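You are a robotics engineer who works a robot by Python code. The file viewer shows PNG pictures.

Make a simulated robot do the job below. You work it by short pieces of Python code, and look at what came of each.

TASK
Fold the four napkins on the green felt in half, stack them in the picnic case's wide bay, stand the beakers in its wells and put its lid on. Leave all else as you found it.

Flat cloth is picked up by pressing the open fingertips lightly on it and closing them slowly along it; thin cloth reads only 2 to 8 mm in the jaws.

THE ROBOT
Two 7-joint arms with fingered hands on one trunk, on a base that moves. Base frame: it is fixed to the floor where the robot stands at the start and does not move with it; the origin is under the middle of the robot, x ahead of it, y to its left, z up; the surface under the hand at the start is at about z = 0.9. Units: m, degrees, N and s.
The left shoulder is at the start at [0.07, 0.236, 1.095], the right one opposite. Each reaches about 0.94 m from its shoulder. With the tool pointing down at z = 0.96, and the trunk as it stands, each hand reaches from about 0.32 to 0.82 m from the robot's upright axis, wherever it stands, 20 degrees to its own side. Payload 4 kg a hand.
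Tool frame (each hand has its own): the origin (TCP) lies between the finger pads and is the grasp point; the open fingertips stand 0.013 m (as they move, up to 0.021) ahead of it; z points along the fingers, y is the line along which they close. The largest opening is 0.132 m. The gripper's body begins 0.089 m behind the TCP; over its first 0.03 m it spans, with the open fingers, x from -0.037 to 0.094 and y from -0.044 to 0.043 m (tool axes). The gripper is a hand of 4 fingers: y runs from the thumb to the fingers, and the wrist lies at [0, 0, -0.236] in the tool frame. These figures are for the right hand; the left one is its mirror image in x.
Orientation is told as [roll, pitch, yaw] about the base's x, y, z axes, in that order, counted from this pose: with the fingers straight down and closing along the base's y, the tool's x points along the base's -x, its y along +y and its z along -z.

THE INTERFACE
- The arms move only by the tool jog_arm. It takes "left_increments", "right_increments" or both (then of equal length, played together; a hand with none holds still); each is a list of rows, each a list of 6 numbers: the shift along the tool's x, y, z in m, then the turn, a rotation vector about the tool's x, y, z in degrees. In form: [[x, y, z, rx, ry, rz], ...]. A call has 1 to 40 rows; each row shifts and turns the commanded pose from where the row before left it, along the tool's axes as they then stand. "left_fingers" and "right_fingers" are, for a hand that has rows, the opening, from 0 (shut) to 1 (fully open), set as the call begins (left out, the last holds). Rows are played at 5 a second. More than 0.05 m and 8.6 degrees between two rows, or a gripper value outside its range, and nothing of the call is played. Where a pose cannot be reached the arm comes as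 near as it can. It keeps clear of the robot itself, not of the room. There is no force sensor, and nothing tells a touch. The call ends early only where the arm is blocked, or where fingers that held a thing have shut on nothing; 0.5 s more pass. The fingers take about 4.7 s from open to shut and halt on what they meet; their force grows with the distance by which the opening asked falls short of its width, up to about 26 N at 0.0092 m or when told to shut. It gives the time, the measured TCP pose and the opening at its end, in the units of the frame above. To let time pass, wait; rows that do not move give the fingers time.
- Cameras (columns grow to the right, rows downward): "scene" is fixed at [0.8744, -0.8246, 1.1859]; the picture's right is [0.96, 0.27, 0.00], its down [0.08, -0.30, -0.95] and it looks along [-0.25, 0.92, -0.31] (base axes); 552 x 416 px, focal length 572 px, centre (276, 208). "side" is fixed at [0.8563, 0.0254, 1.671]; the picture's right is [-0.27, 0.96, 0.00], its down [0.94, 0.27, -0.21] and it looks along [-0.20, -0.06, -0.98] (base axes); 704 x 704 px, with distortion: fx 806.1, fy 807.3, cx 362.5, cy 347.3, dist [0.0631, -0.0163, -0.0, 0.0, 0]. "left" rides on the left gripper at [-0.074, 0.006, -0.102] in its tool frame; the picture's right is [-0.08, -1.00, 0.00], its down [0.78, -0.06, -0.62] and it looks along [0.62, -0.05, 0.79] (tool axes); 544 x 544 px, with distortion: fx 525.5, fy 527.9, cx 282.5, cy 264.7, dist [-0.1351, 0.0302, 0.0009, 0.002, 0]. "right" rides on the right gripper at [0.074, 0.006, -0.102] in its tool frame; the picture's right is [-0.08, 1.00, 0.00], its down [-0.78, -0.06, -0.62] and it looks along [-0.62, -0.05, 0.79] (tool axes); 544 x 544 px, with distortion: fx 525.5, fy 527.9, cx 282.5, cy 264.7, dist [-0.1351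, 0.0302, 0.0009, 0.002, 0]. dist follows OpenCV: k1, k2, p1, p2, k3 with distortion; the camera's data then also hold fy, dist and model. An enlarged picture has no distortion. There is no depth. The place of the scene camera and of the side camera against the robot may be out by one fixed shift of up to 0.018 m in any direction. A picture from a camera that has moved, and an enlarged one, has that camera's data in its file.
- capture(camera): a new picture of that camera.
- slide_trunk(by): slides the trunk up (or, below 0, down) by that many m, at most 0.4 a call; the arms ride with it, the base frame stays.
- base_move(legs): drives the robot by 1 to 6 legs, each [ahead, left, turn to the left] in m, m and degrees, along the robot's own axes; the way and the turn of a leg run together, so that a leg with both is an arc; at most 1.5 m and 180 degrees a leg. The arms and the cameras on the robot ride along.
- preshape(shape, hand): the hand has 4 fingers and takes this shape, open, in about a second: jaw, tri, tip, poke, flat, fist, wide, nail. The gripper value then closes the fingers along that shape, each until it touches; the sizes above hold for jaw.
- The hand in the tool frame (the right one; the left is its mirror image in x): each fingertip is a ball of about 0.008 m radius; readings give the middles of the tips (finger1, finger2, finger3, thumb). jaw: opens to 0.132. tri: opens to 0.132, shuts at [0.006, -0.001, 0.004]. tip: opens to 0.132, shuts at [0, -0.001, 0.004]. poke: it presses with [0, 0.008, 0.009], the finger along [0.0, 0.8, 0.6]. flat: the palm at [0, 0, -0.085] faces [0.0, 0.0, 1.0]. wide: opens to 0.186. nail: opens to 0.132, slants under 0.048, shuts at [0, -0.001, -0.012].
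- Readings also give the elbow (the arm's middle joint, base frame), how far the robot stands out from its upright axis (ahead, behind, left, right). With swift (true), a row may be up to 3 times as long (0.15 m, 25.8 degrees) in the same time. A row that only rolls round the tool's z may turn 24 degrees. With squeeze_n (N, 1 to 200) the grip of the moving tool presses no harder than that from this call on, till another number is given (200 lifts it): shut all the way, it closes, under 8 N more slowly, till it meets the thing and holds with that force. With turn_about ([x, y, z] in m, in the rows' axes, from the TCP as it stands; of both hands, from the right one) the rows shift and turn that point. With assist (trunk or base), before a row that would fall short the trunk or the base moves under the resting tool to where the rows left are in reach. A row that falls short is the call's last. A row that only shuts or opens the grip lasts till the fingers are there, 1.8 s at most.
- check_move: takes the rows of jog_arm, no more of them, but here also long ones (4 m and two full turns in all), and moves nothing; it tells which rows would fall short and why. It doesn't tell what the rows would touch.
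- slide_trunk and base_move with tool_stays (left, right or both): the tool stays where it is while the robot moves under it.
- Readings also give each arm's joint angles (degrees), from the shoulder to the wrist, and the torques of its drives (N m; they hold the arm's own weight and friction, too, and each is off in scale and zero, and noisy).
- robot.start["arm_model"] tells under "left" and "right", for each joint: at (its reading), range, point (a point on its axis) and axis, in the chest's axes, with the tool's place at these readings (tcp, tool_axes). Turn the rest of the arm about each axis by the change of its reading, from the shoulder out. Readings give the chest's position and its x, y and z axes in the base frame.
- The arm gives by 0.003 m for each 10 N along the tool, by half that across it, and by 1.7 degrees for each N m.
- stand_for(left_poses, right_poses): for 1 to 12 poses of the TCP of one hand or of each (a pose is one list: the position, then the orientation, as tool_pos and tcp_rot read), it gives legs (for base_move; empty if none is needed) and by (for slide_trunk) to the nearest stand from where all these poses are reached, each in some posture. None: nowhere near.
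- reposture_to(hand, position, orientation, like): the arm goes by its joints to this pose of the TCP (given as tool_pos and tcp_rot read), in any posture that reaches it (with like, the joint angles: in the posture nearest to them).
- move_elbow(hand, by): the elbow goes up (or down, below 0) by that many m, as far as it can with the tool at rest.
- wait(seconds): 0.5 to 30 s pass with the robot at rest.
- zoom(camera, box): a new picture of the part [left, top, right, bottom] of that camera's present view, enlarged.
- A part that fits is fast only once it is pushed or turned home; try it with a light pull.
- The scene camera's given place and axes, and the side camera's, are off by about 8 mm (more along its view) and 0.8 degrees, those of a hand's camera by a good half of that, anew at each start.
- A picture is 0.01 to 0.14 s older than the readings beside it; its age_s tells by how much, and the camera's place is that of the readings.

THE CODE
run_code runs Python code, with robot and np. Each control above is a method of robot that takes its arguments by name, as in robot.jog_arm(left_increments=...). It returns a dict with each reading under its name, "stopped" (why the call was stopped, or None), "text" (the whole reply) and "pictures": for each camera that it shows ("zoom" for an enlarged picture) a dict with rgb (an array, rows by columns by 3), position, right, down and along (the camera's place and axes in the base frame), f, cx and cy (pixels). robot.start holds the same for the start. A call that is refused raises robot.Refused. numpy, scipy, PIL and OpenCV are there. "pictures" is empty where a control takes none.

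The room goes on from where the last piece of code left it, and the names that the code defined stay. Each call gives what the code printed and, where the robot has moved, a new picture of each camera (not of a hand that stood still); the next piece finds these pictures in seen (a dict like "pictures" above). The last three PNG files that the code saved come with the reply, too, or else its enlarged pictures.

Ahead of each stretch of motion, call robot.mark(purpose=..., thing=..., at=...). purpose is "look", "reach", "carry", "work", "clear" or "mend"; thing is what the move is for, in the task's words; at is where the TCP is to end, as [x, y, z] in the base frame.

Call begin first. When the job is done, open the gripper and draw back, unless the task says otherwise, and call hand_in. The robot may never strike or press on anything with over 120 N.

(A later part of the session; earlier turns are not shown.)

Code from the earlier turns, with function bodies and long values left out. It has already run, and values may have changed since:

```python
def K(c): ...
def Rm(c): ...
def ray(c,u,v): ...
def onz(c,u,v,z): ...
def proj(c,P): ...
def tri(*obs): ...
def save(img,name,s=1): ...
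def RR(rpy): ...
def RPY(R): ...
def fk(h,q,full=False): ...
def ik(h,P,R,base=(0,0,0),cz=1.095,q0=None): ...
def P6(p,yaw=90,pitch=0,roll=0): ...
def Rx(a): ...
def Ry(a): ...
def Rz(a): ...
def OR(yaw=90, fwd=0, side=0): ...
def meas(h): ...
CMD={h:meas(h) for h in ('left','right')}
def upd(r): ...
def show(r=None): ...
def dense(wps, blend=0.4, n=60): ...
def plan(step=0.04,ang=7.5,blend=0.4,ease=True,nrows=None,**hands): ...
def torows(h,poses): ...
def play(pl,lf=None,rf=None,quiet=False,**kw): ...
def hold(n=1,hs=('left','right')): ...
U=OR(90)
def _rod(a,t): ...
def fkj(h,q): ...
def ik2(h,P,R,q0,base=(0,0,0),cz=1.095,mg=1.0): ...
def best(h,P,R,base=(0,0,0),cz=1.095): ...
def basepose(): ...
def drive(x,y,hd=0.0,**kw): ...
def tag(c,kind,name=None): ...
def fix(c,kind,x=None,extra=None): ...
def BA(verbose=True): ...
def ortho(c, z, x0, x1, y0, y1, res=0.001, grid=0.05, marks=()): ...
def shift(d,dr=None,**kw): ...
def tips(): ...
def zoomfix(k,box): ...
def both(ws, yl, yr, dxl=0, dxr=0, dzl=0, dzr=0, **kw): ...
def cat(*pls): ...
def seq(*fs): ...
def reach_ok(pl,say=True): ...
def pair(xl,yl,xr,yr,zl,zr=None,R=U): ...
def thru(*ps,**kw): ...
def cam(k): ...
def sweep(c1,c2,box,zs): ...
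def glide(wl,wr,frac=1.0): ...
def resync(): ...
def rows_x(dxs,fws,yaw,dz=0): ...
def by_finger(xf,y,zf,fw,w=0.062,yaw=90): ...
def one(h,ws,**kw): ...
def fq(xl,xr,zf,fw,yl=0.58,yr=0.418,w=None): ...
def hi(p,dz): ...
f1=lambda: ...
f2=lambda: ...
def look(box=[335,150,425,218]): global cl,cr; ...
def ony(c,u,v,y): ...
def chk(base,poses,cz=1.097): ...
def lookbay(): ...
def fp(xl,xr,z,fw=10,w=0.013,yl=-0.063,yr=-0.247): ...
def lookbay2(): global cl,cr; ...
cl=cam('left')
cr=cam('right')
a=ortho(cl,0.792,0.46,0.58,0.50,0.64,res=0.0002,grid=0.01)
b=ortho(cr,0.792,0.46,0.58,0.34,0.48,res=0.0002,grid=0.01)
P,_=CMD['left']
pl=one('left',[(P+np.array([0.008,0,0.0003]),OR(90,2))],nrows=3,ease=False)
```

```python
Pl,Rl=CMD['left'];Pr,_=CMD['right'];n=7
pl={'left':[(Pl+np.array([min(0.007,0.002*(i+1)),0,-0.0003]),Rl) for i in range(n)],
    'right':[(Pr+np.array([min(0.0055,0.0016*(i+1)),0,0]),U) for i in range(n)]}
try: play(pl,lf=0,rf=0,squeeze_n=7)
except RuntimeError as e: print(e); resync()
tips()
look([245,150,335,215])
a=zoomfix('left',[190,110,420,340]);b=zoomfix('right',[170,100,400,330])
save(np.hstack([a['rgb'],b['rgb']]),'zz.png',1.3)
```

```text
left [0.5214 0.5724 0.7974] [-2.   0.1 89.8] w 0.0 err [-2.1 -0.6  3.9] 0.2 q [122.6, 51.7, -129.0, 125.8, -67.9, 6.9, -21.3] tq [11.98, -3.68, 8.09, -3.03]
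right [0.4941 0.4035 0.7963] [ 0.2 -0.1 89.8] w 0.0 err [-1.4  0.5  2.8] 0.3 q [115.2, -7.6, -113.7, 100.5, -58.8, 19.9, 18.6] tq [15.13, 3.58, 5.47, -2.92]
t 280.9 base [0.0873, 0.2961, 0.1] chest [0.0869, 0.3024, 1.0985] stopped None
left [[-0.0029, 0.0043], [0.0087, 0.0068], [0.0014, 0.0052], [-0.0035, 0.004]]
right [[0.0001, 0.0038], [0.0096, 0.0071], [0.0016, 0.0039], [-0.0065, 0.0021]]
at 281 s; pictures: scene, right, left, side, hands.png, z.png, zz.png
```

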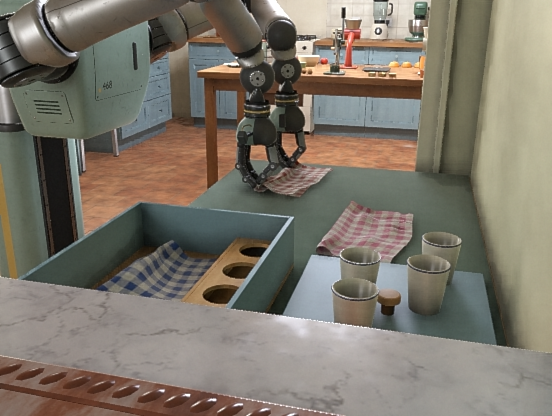

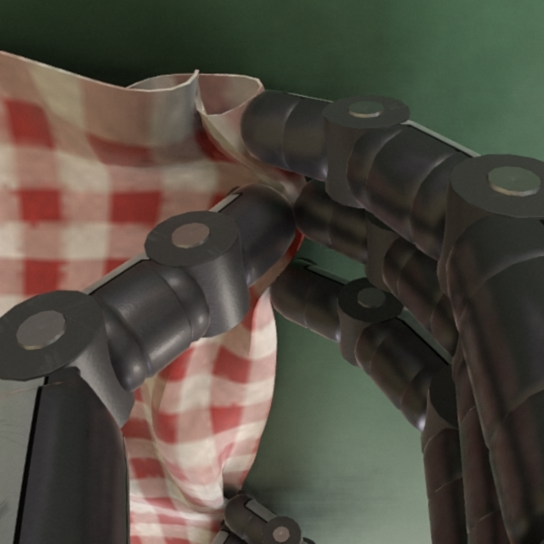

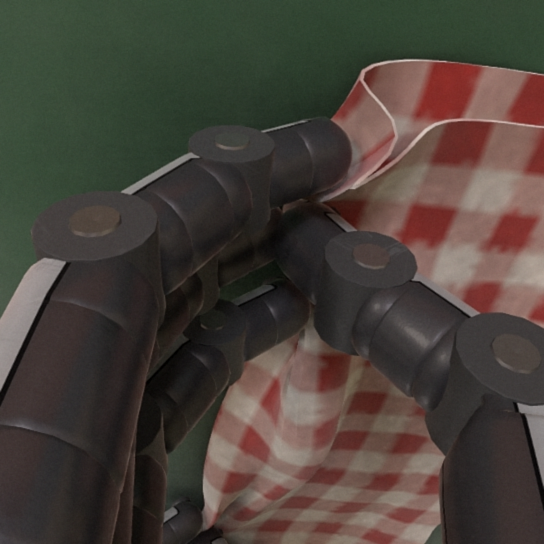

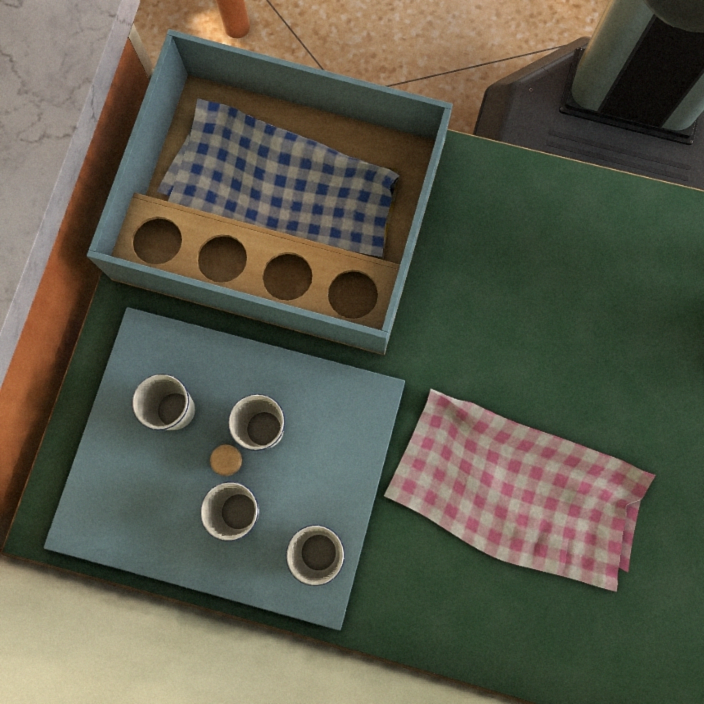

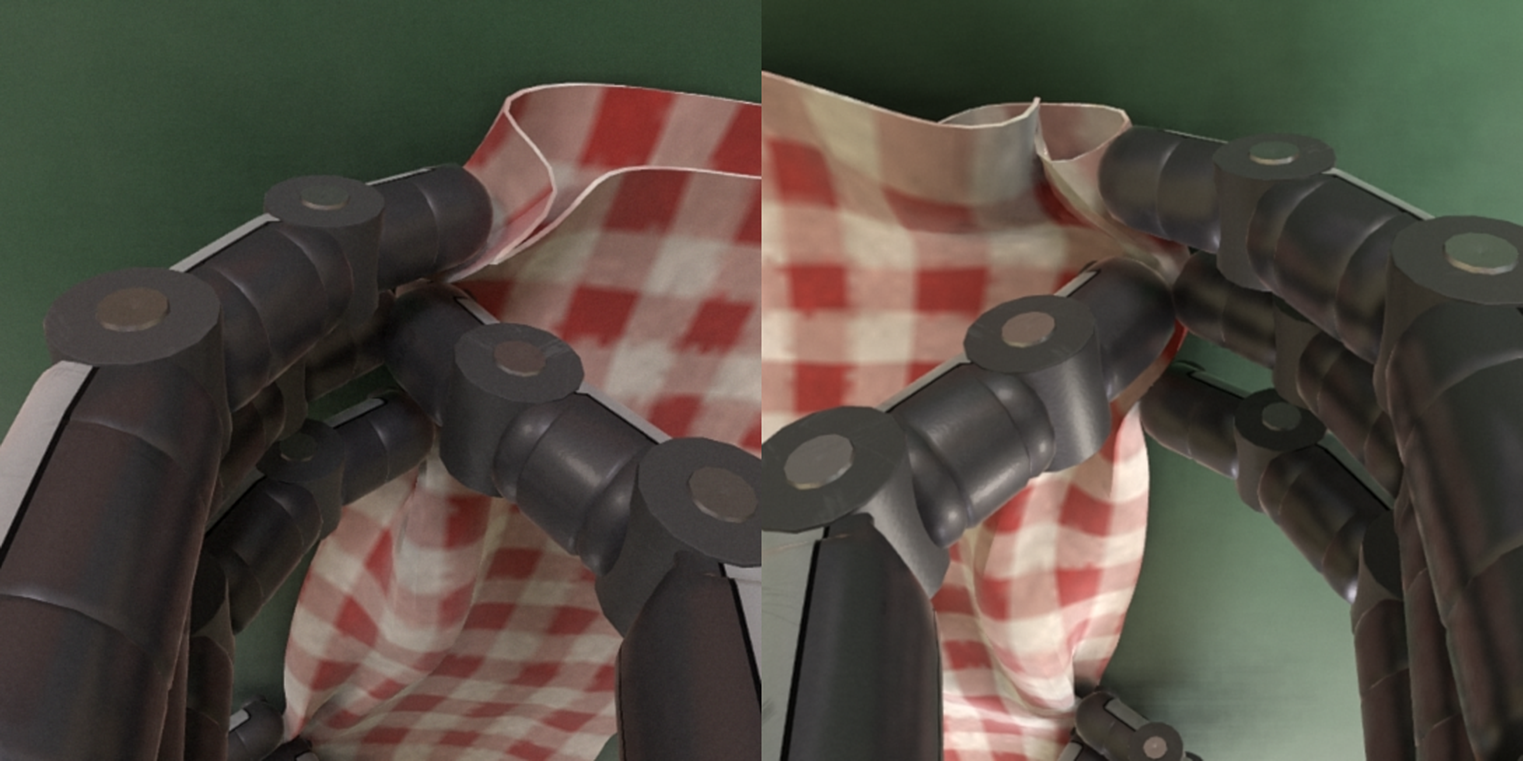

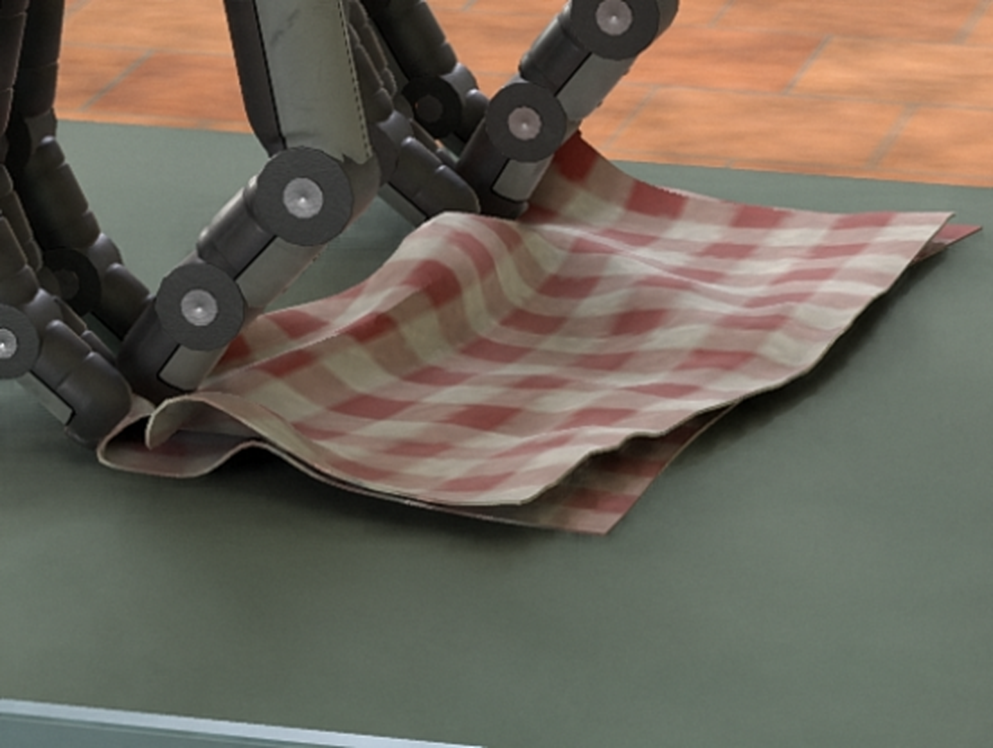

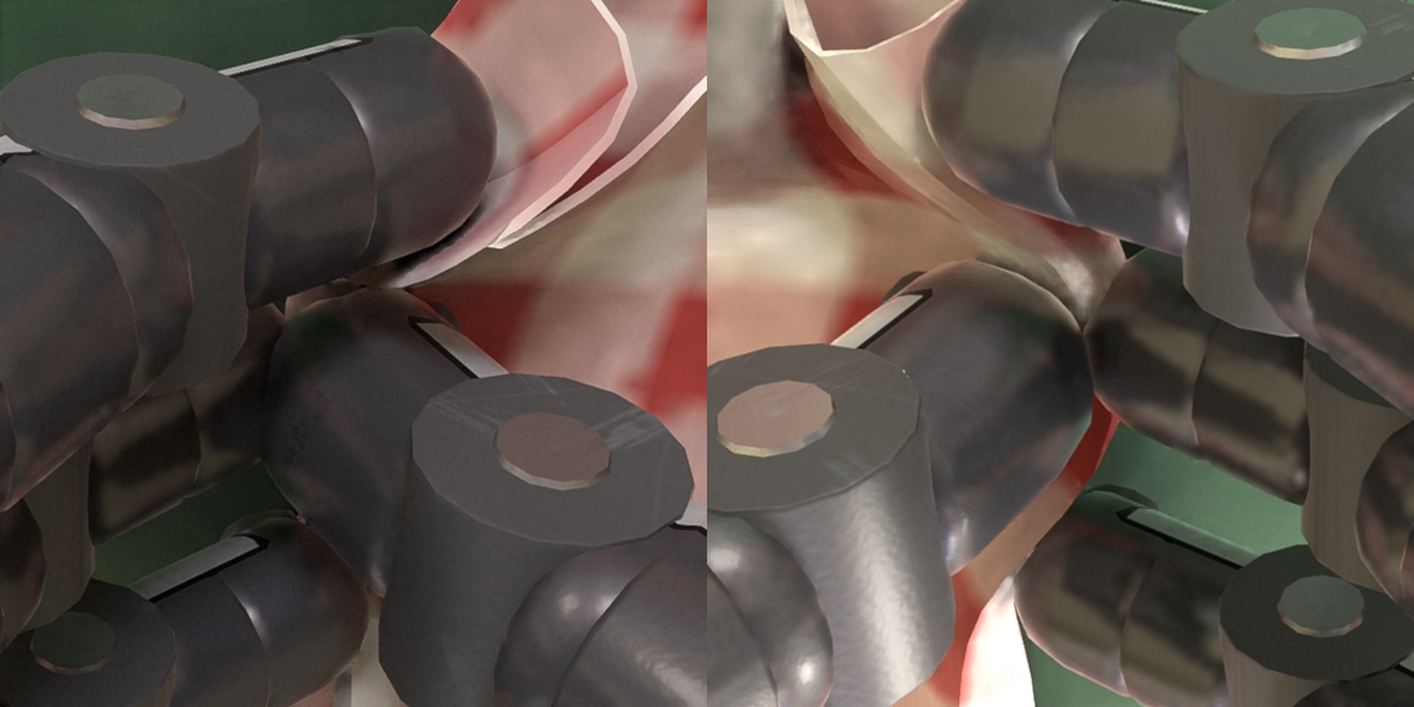

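```python
robot.mark(purpose='mend',thing='red napkin',at=[0.525,0.573,0.795])
pl=seq(lambda:one('left',[([0.523,0.573,0.815],U)],nrows=2,ease=False),lambda:one('left',[([0.521,0.573,0.822],U)],nrows=6,ease=False))
play(pl,lf=0.024/0.132,squeeze_n=10)
tips()
look([245,150,335,215])
a=ortho(cl,0.792,0.48,0.60,0.50,0.64,res=0.0002,grid=0.01)
save(a,'o.png',1.4)
```

```text
left [0.5208 0.5728 0.8239] [-0.3  0.2 89.7] w 0.0231 err [-0.2 -0.2  1.9] 0.5 q [125.4, 51.7, -127.2, 125.2, -71.1, 12.3, -21.7] tq [13.41, -3.34, 8.92, -2.82]
right [0.4944 0.4035 0.7964] [ 0.2 -0.1 89.8] w 0.0 err [-1.1  0.5  2.9] 0.3 q [115.3, -7.5, -113.6, 100.6, -58.9, 19.9, 18.6] tq [15.34, 3.31, 5.16, -2.9]
t 283.0 base [0.0873, 0.2961, 0.1] chest [0.0881, 0.3028, 1.0985] stopped None
left [[0.0192, 0.0042], [0.0207, 0.0053], [0.0189, 0.0062], [-0.0214, 0.0045]]
right [[0.0001, 0.0038], [0.0096, 0.0071], [0.0012, 0.0038], [-0.0065, 0.0021]]
at 283 s; pictures: scene, left, side, hands.png, z.png, o.png
```

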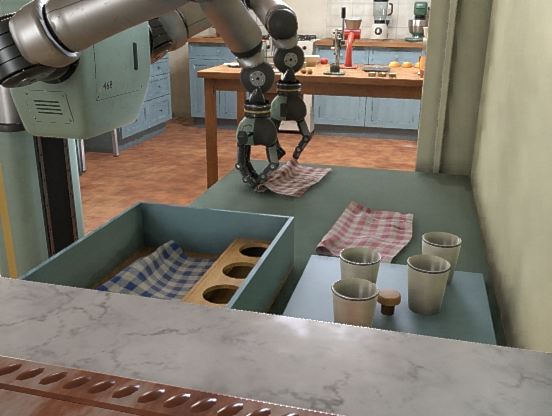

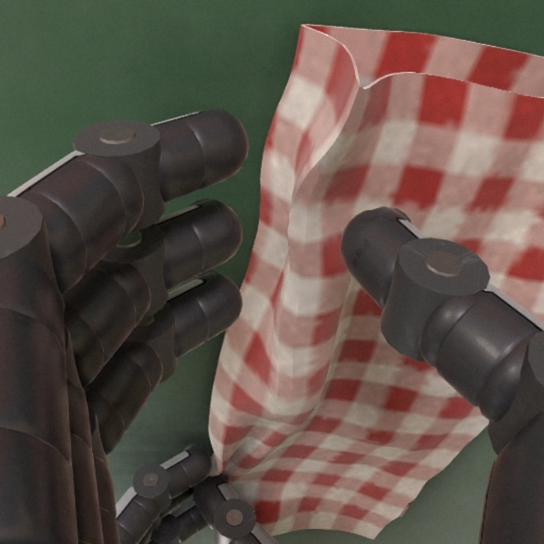

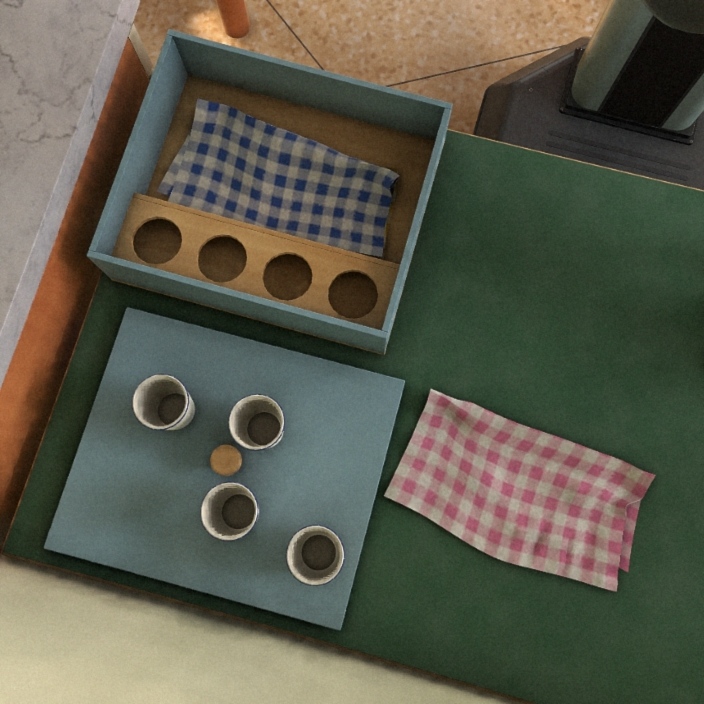

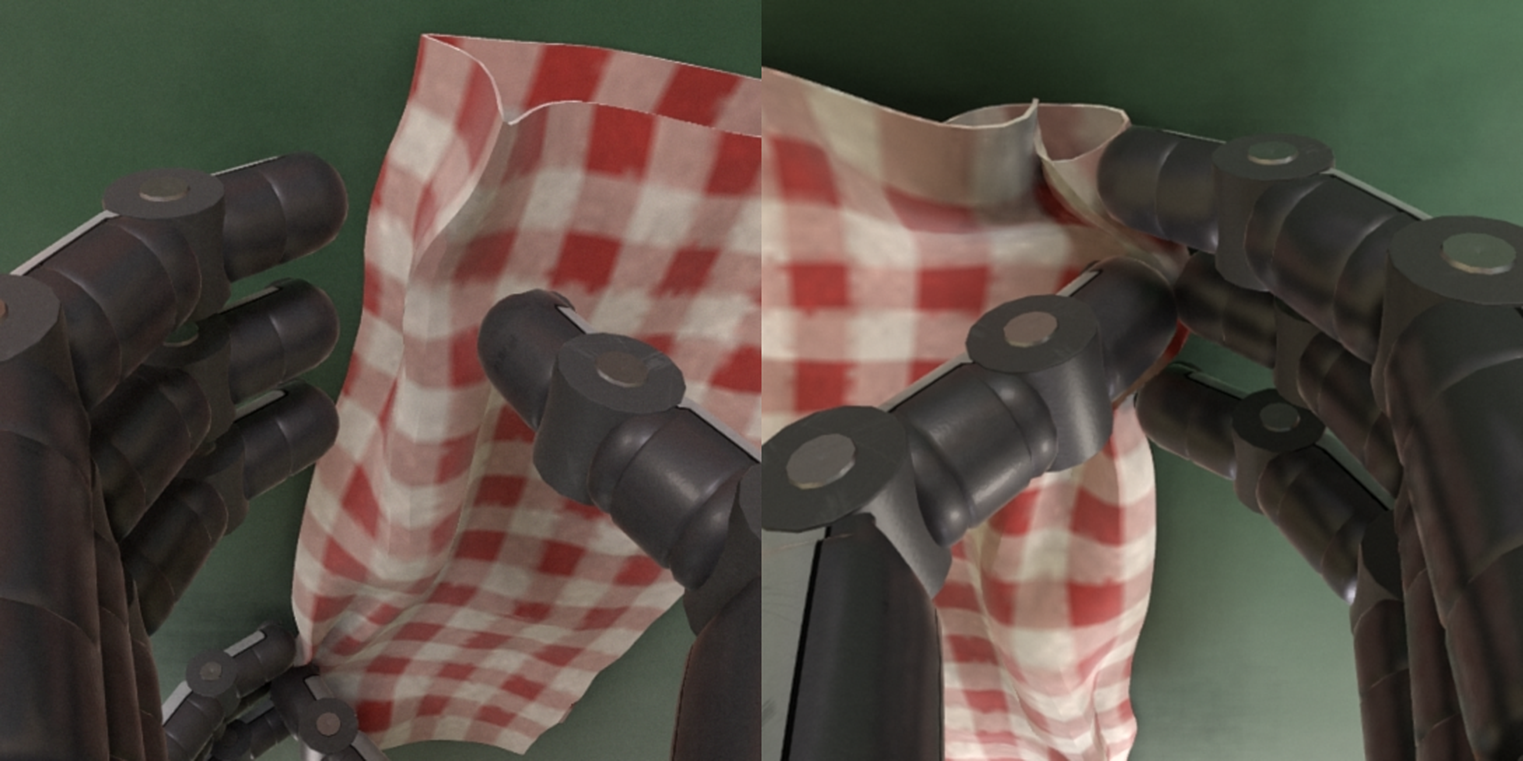

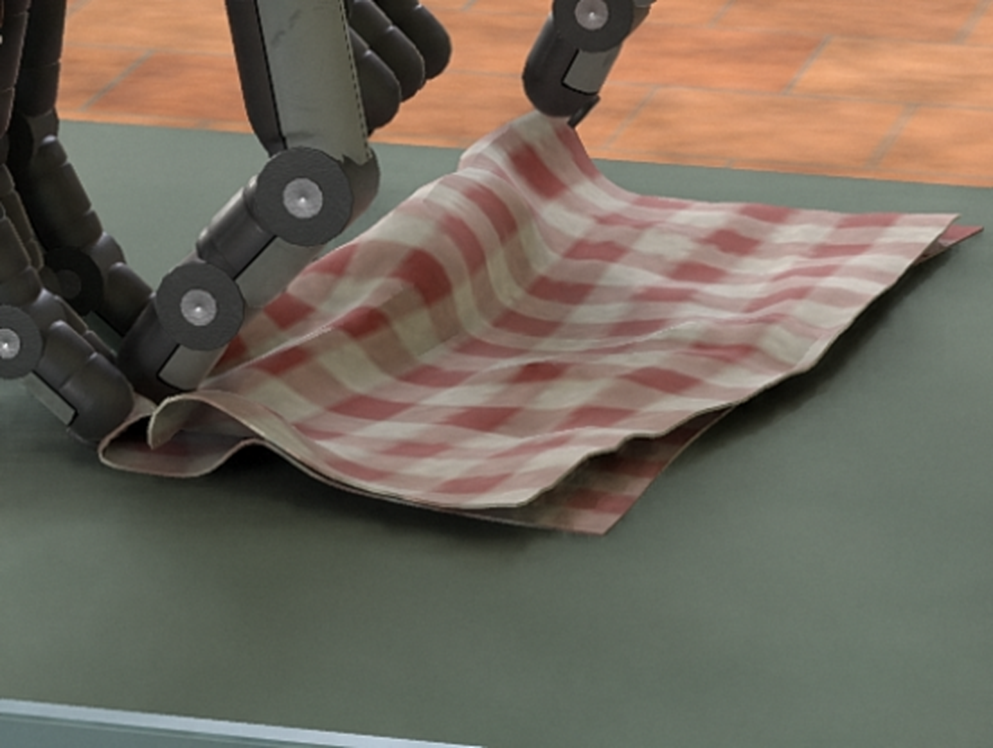

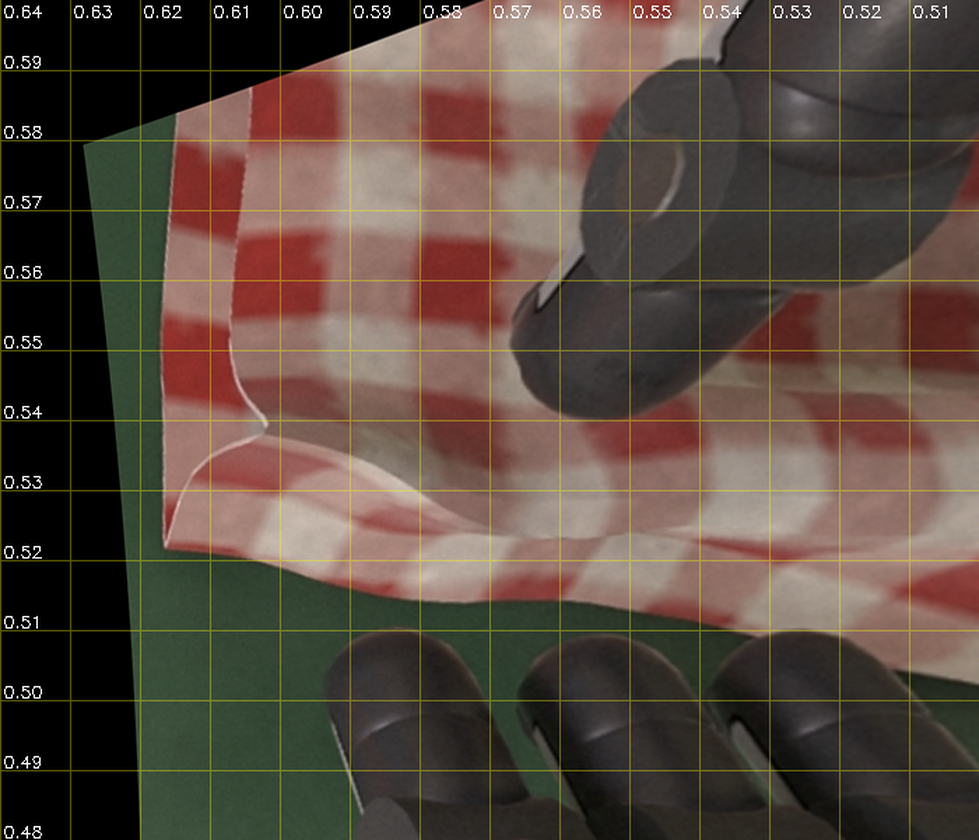

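```python
Rt=OR(90,-1.0)
pl=one('left',[([0.5190,0.573,0.7932],Rt)],nrows=4)
play(pl,quiet=True)
P,_=CMD['left']
pl={'left':[(P+np.array([min(0.0058,0.0028*(i+1)),0,0]),Rt) for i in range(3)]}
play(pl,lf=0.0125/0.132,squeeze_n=10)
tips()
look([245,150,335,215])
```

```text
left [0.5242 0.5724 0.7954] [ 0.9  0.1 89.8] w 0.0152 err [-0.6 -0.6  2.2] 0.2 q [122.0, 50.0, -129.4, 122.8, -68.1, 10.2, -22.6] tq [12.79, -3.73, 8.87, -2.45]
right [0.4945 0.4034 0.7964] [ 0.2  0.  89.8] w 0.0 err [-1.   0.4  2.9] 0.3 q [116.1, -7.9, -114.5, 100.7, -57.6, 20.5, 19.1] tq [15.54, 3.67, 4.89, -2.54]
t 285.1 base [0.0873, 0.2961, 0.1] chest [0.088, 0.3027, 1.0985] stopped None
left [[0.0127, 0.0046], [0.0129, 0.0033], [0.0126, 0.0039], [-0.0138, 0.0022]]
right [[0.0001, 0.0038], [0.0096, 0.0071], [0.0012, 0.0038], [-0.0065, 0.0021]]
at 285 s; pictures: scene, left, side, hands.png, z.png
```

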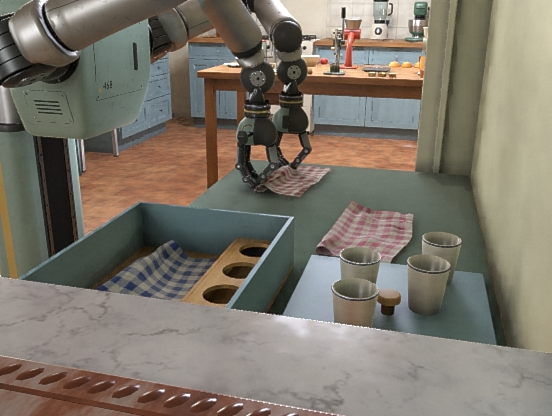

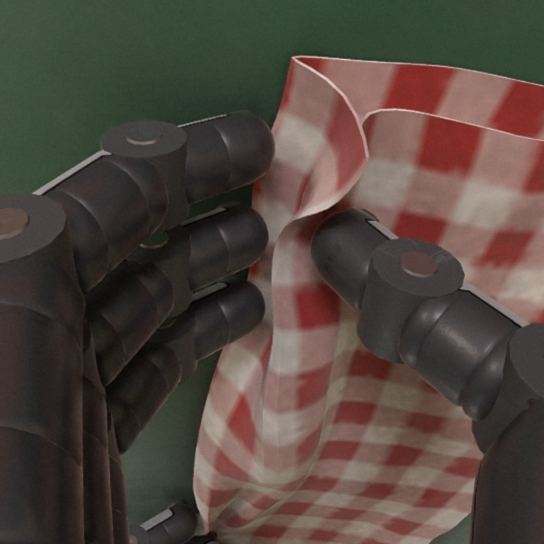

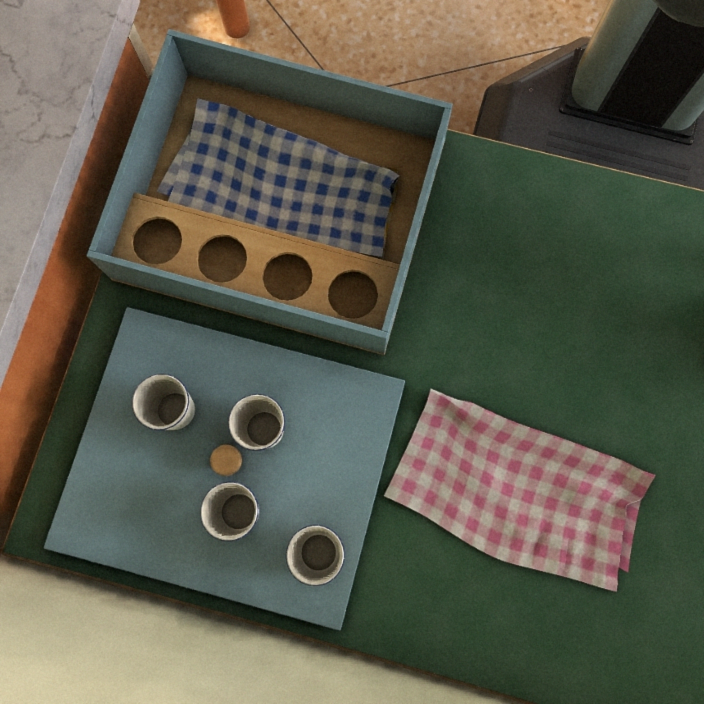

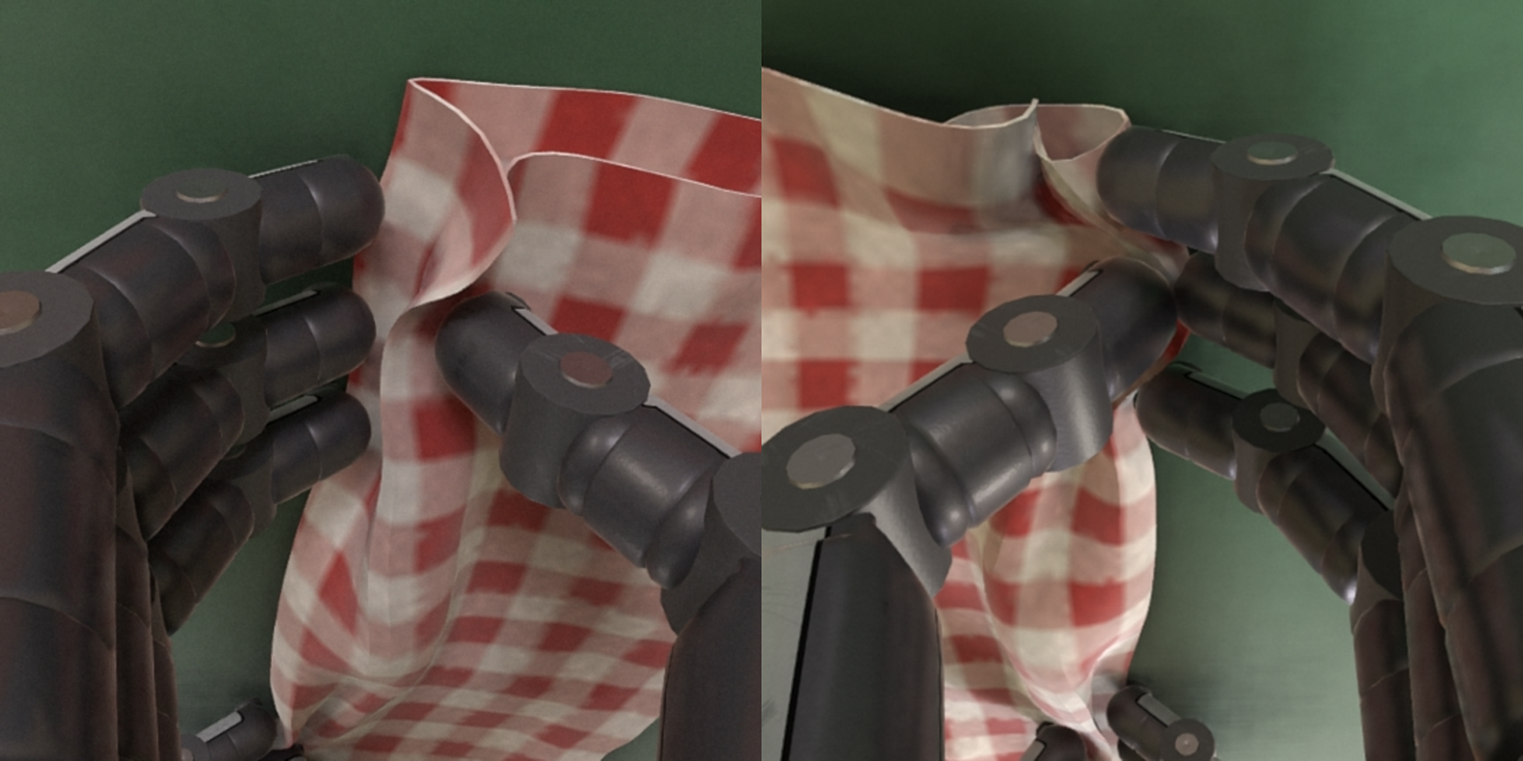

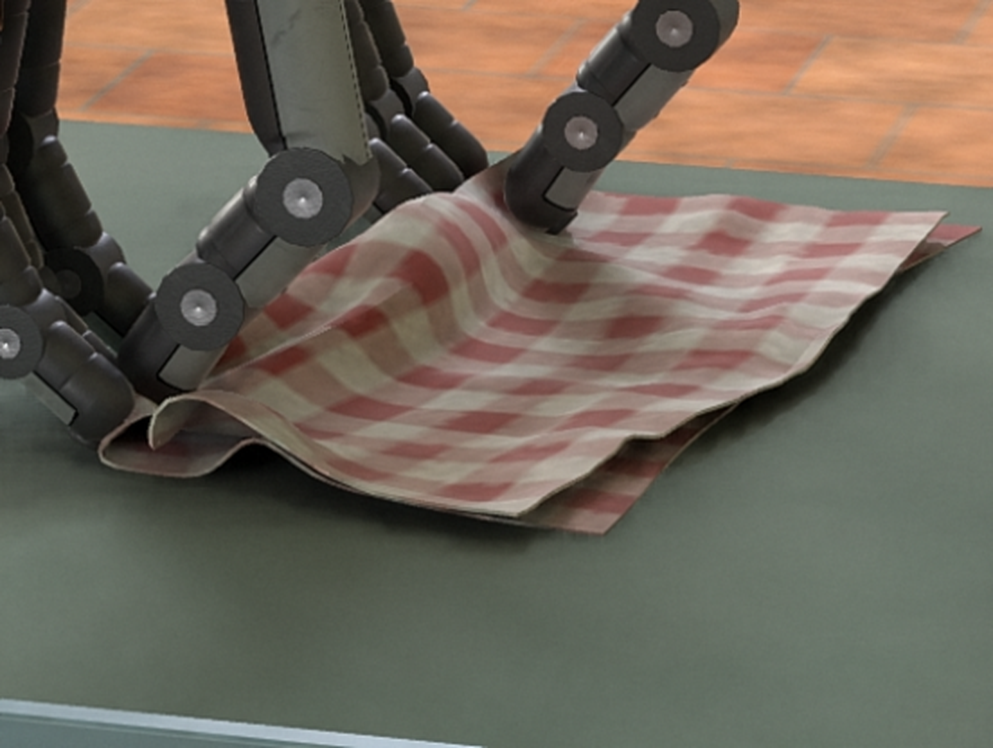

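```python
P,_=CMD['left']
pl={'left':[(P+np.array([min(0.008,0.0028*(i+1)),0,0]),OR(90,-1.5)) for i in range(5)]}
try: play(pl,lf=0,squeeze_n=9)
except RuntimeError as e: print(e); resync()
tips()
look([245,150,335,215])
a=zoomfix('left',[190,110,420,340]);save(a['rgb'],'zz.png',1.5)
```

```text
left [0.5316 0.5723 0.7955] [ 1.6  0.2 89.7] w 0.0036 err [-1.2 -0.7  2.3] 0.4 q [121.5, 49.0, -129.2, 120.6, -68.1, 11.5, -23.8] tq [14.09, -3.85, 8.92, -3.21]
right [0.4945 0.4034 0.7964] [ 0.2 -0.1 89.8] w 0.0 err [-1.   0.4  2.9] 0.3 q [116.1, -7.9, -114.5, 100.7, -57.6, 20.4, 19.1] tq [15.11, 3.07, 4.97, -2.88]
t 286.7 base [0.0873, 0.2961, 0.1] chest [0.0878, 0.3027, 1.0986] stopped None
left [[0.0062, 0.0045], [0.01, 0.005], [0.0072, 0.0037], [-0.0065, 0.0012]]
right [[0.0001, 0.0038], [0.0096, 0.0071], [0.0012, 0.0038], [-0.0065, 0.0021]]
at 287 s; pictures: scene, left, side, hands.png, z.png, zz.png
```

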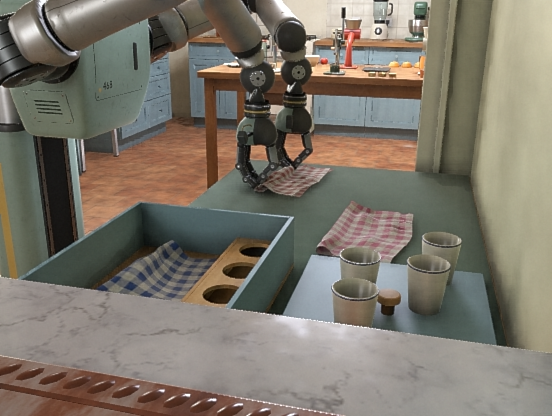

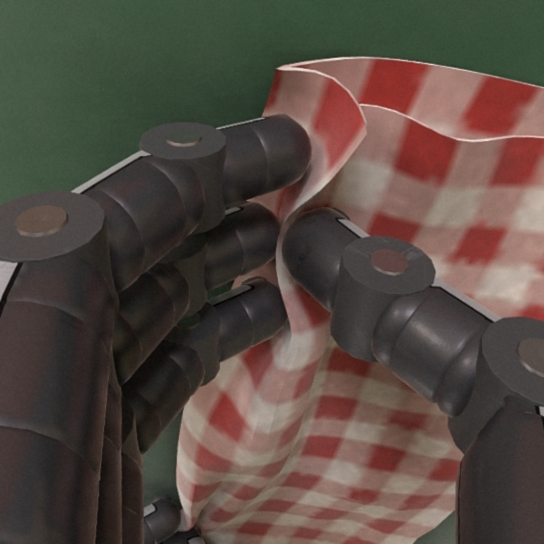

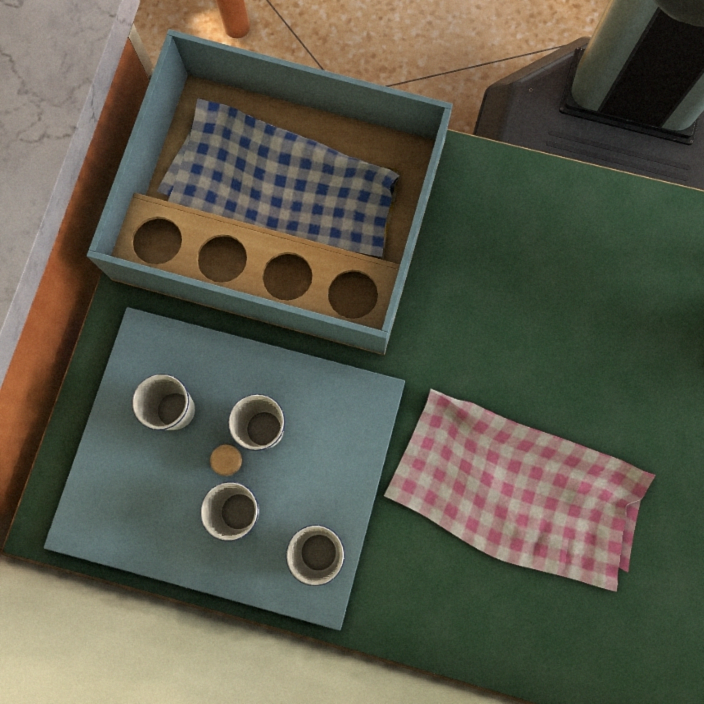

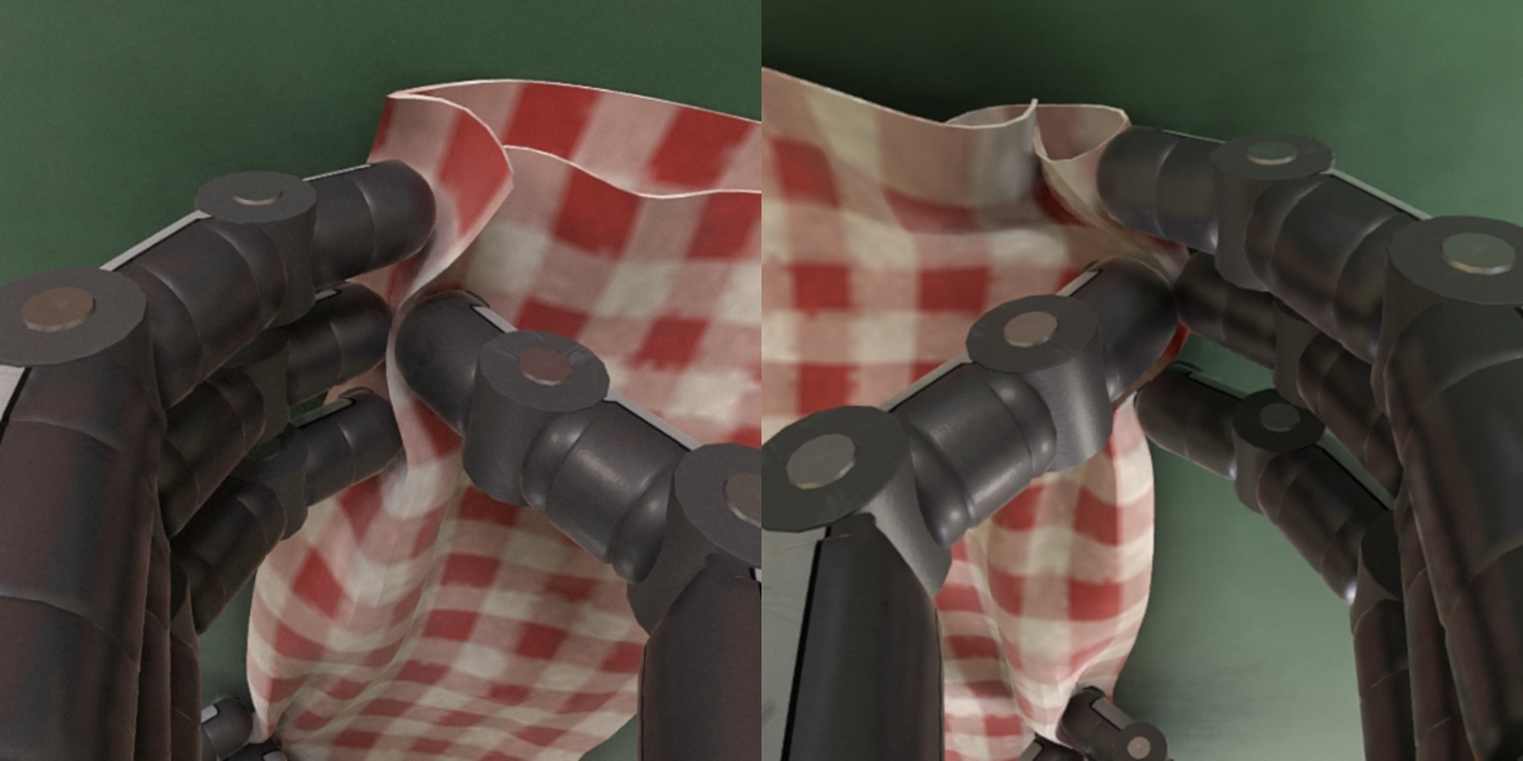

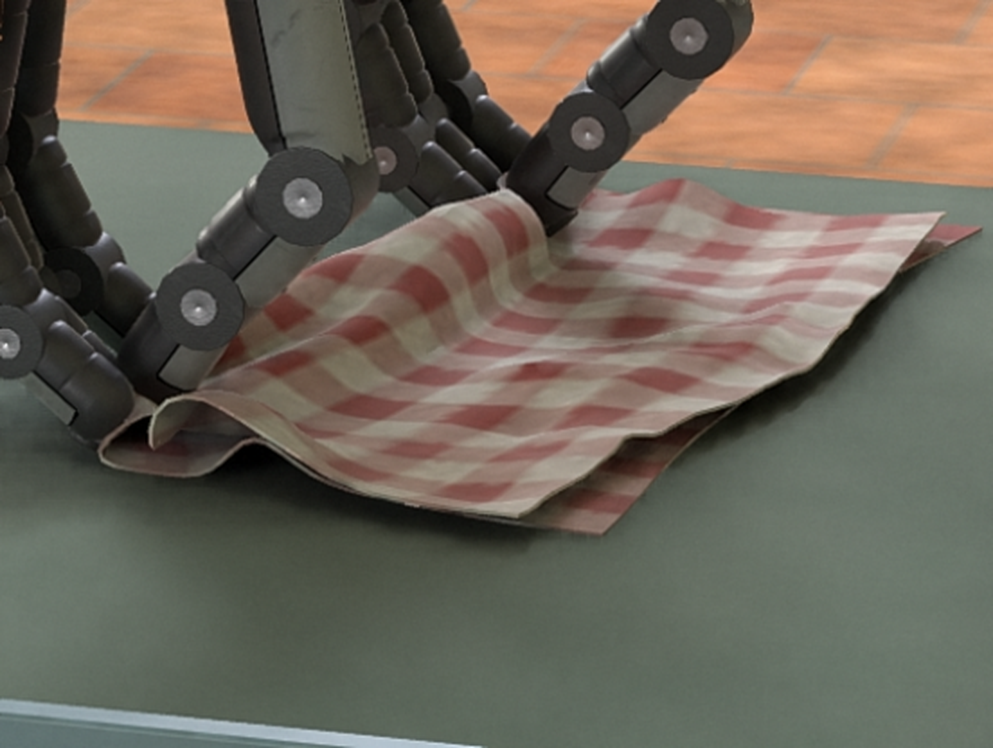

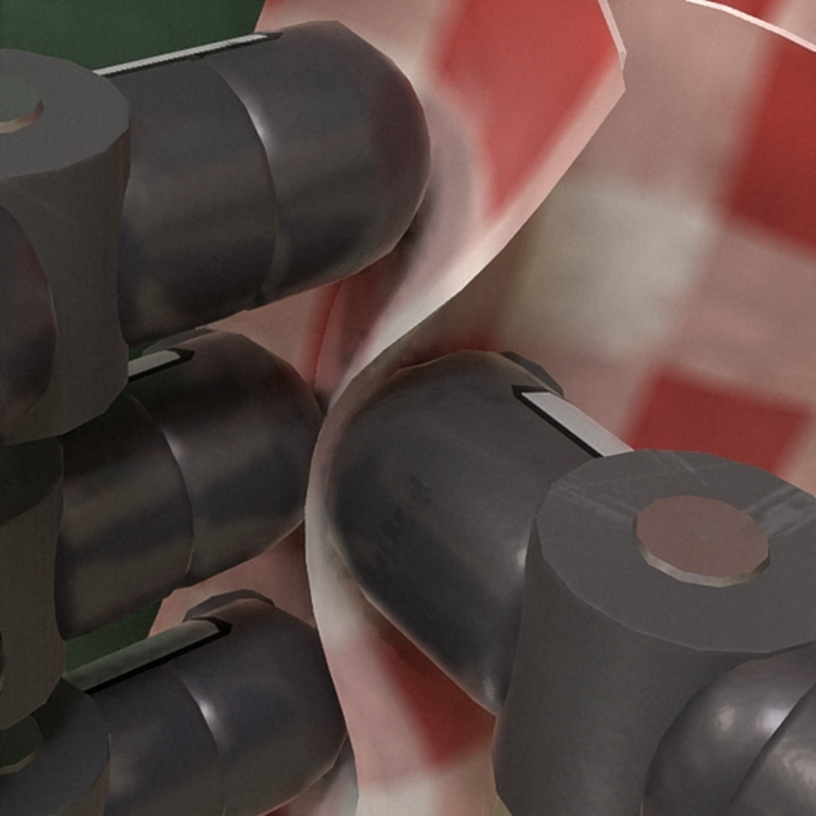

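```python
pl=seq(lambda:one('left',[([0.531,0.573,0.803],Rt)],nrows=2,ease=False),
       lambda:one('left',[([0.530,0.573,0.805],Rt)],nrows=3,ease=False),
       lambda:one('left',[([0.519,0.573,0.806],Rt)],nrows=4,ease=False))
play(pl,lf=0.024/0.132,squeeze_n=10)
tips()
look([245,150,335,215])
a=ortho(cl,0.792,0.48,0.60,0.50,0.64,res=0.0002,grid=0.01)
save(a,'o.png',1.4)
```

```text
left [0.5183 0.5726 0.808 ] [ 1.1  0.1 89.7] w 0.0244 err [-0.7 -0.4  2. ] 0.3 q [123.5, 50.9, -128.2, 124.3, -69.8, 11.6, -22.1] tq [13.59, -3.67, 9.53, -2.87]
right [0.4945 0.4034 0.7964] [ 0.2  0.  89.8] w 0.0 err [-1.   0.4  2.9] 0.3 q [116.1, -7.8, -114.5, 100.7, -57.6, 20.5, 19.1] tq [14.95, 3.03, 4.8, -2.7]
t 288.8 base [0.0873, 0.2961, 0.1] chest [0.088, 0.3028, 1.0985] stopped None
left [[0.0203, 0.0048], [0.0201, 0.0041], [0.0201, 0.0043], [-0.0212, 0.0022]]
right [[0.0001, 0.0038], [0.0096, 0.0071], [0.0012, 0.0038], [-0.0065, 0.0021]]
at 289 s; pictures: scene, left, side, hands.png, z.png, o.png
```

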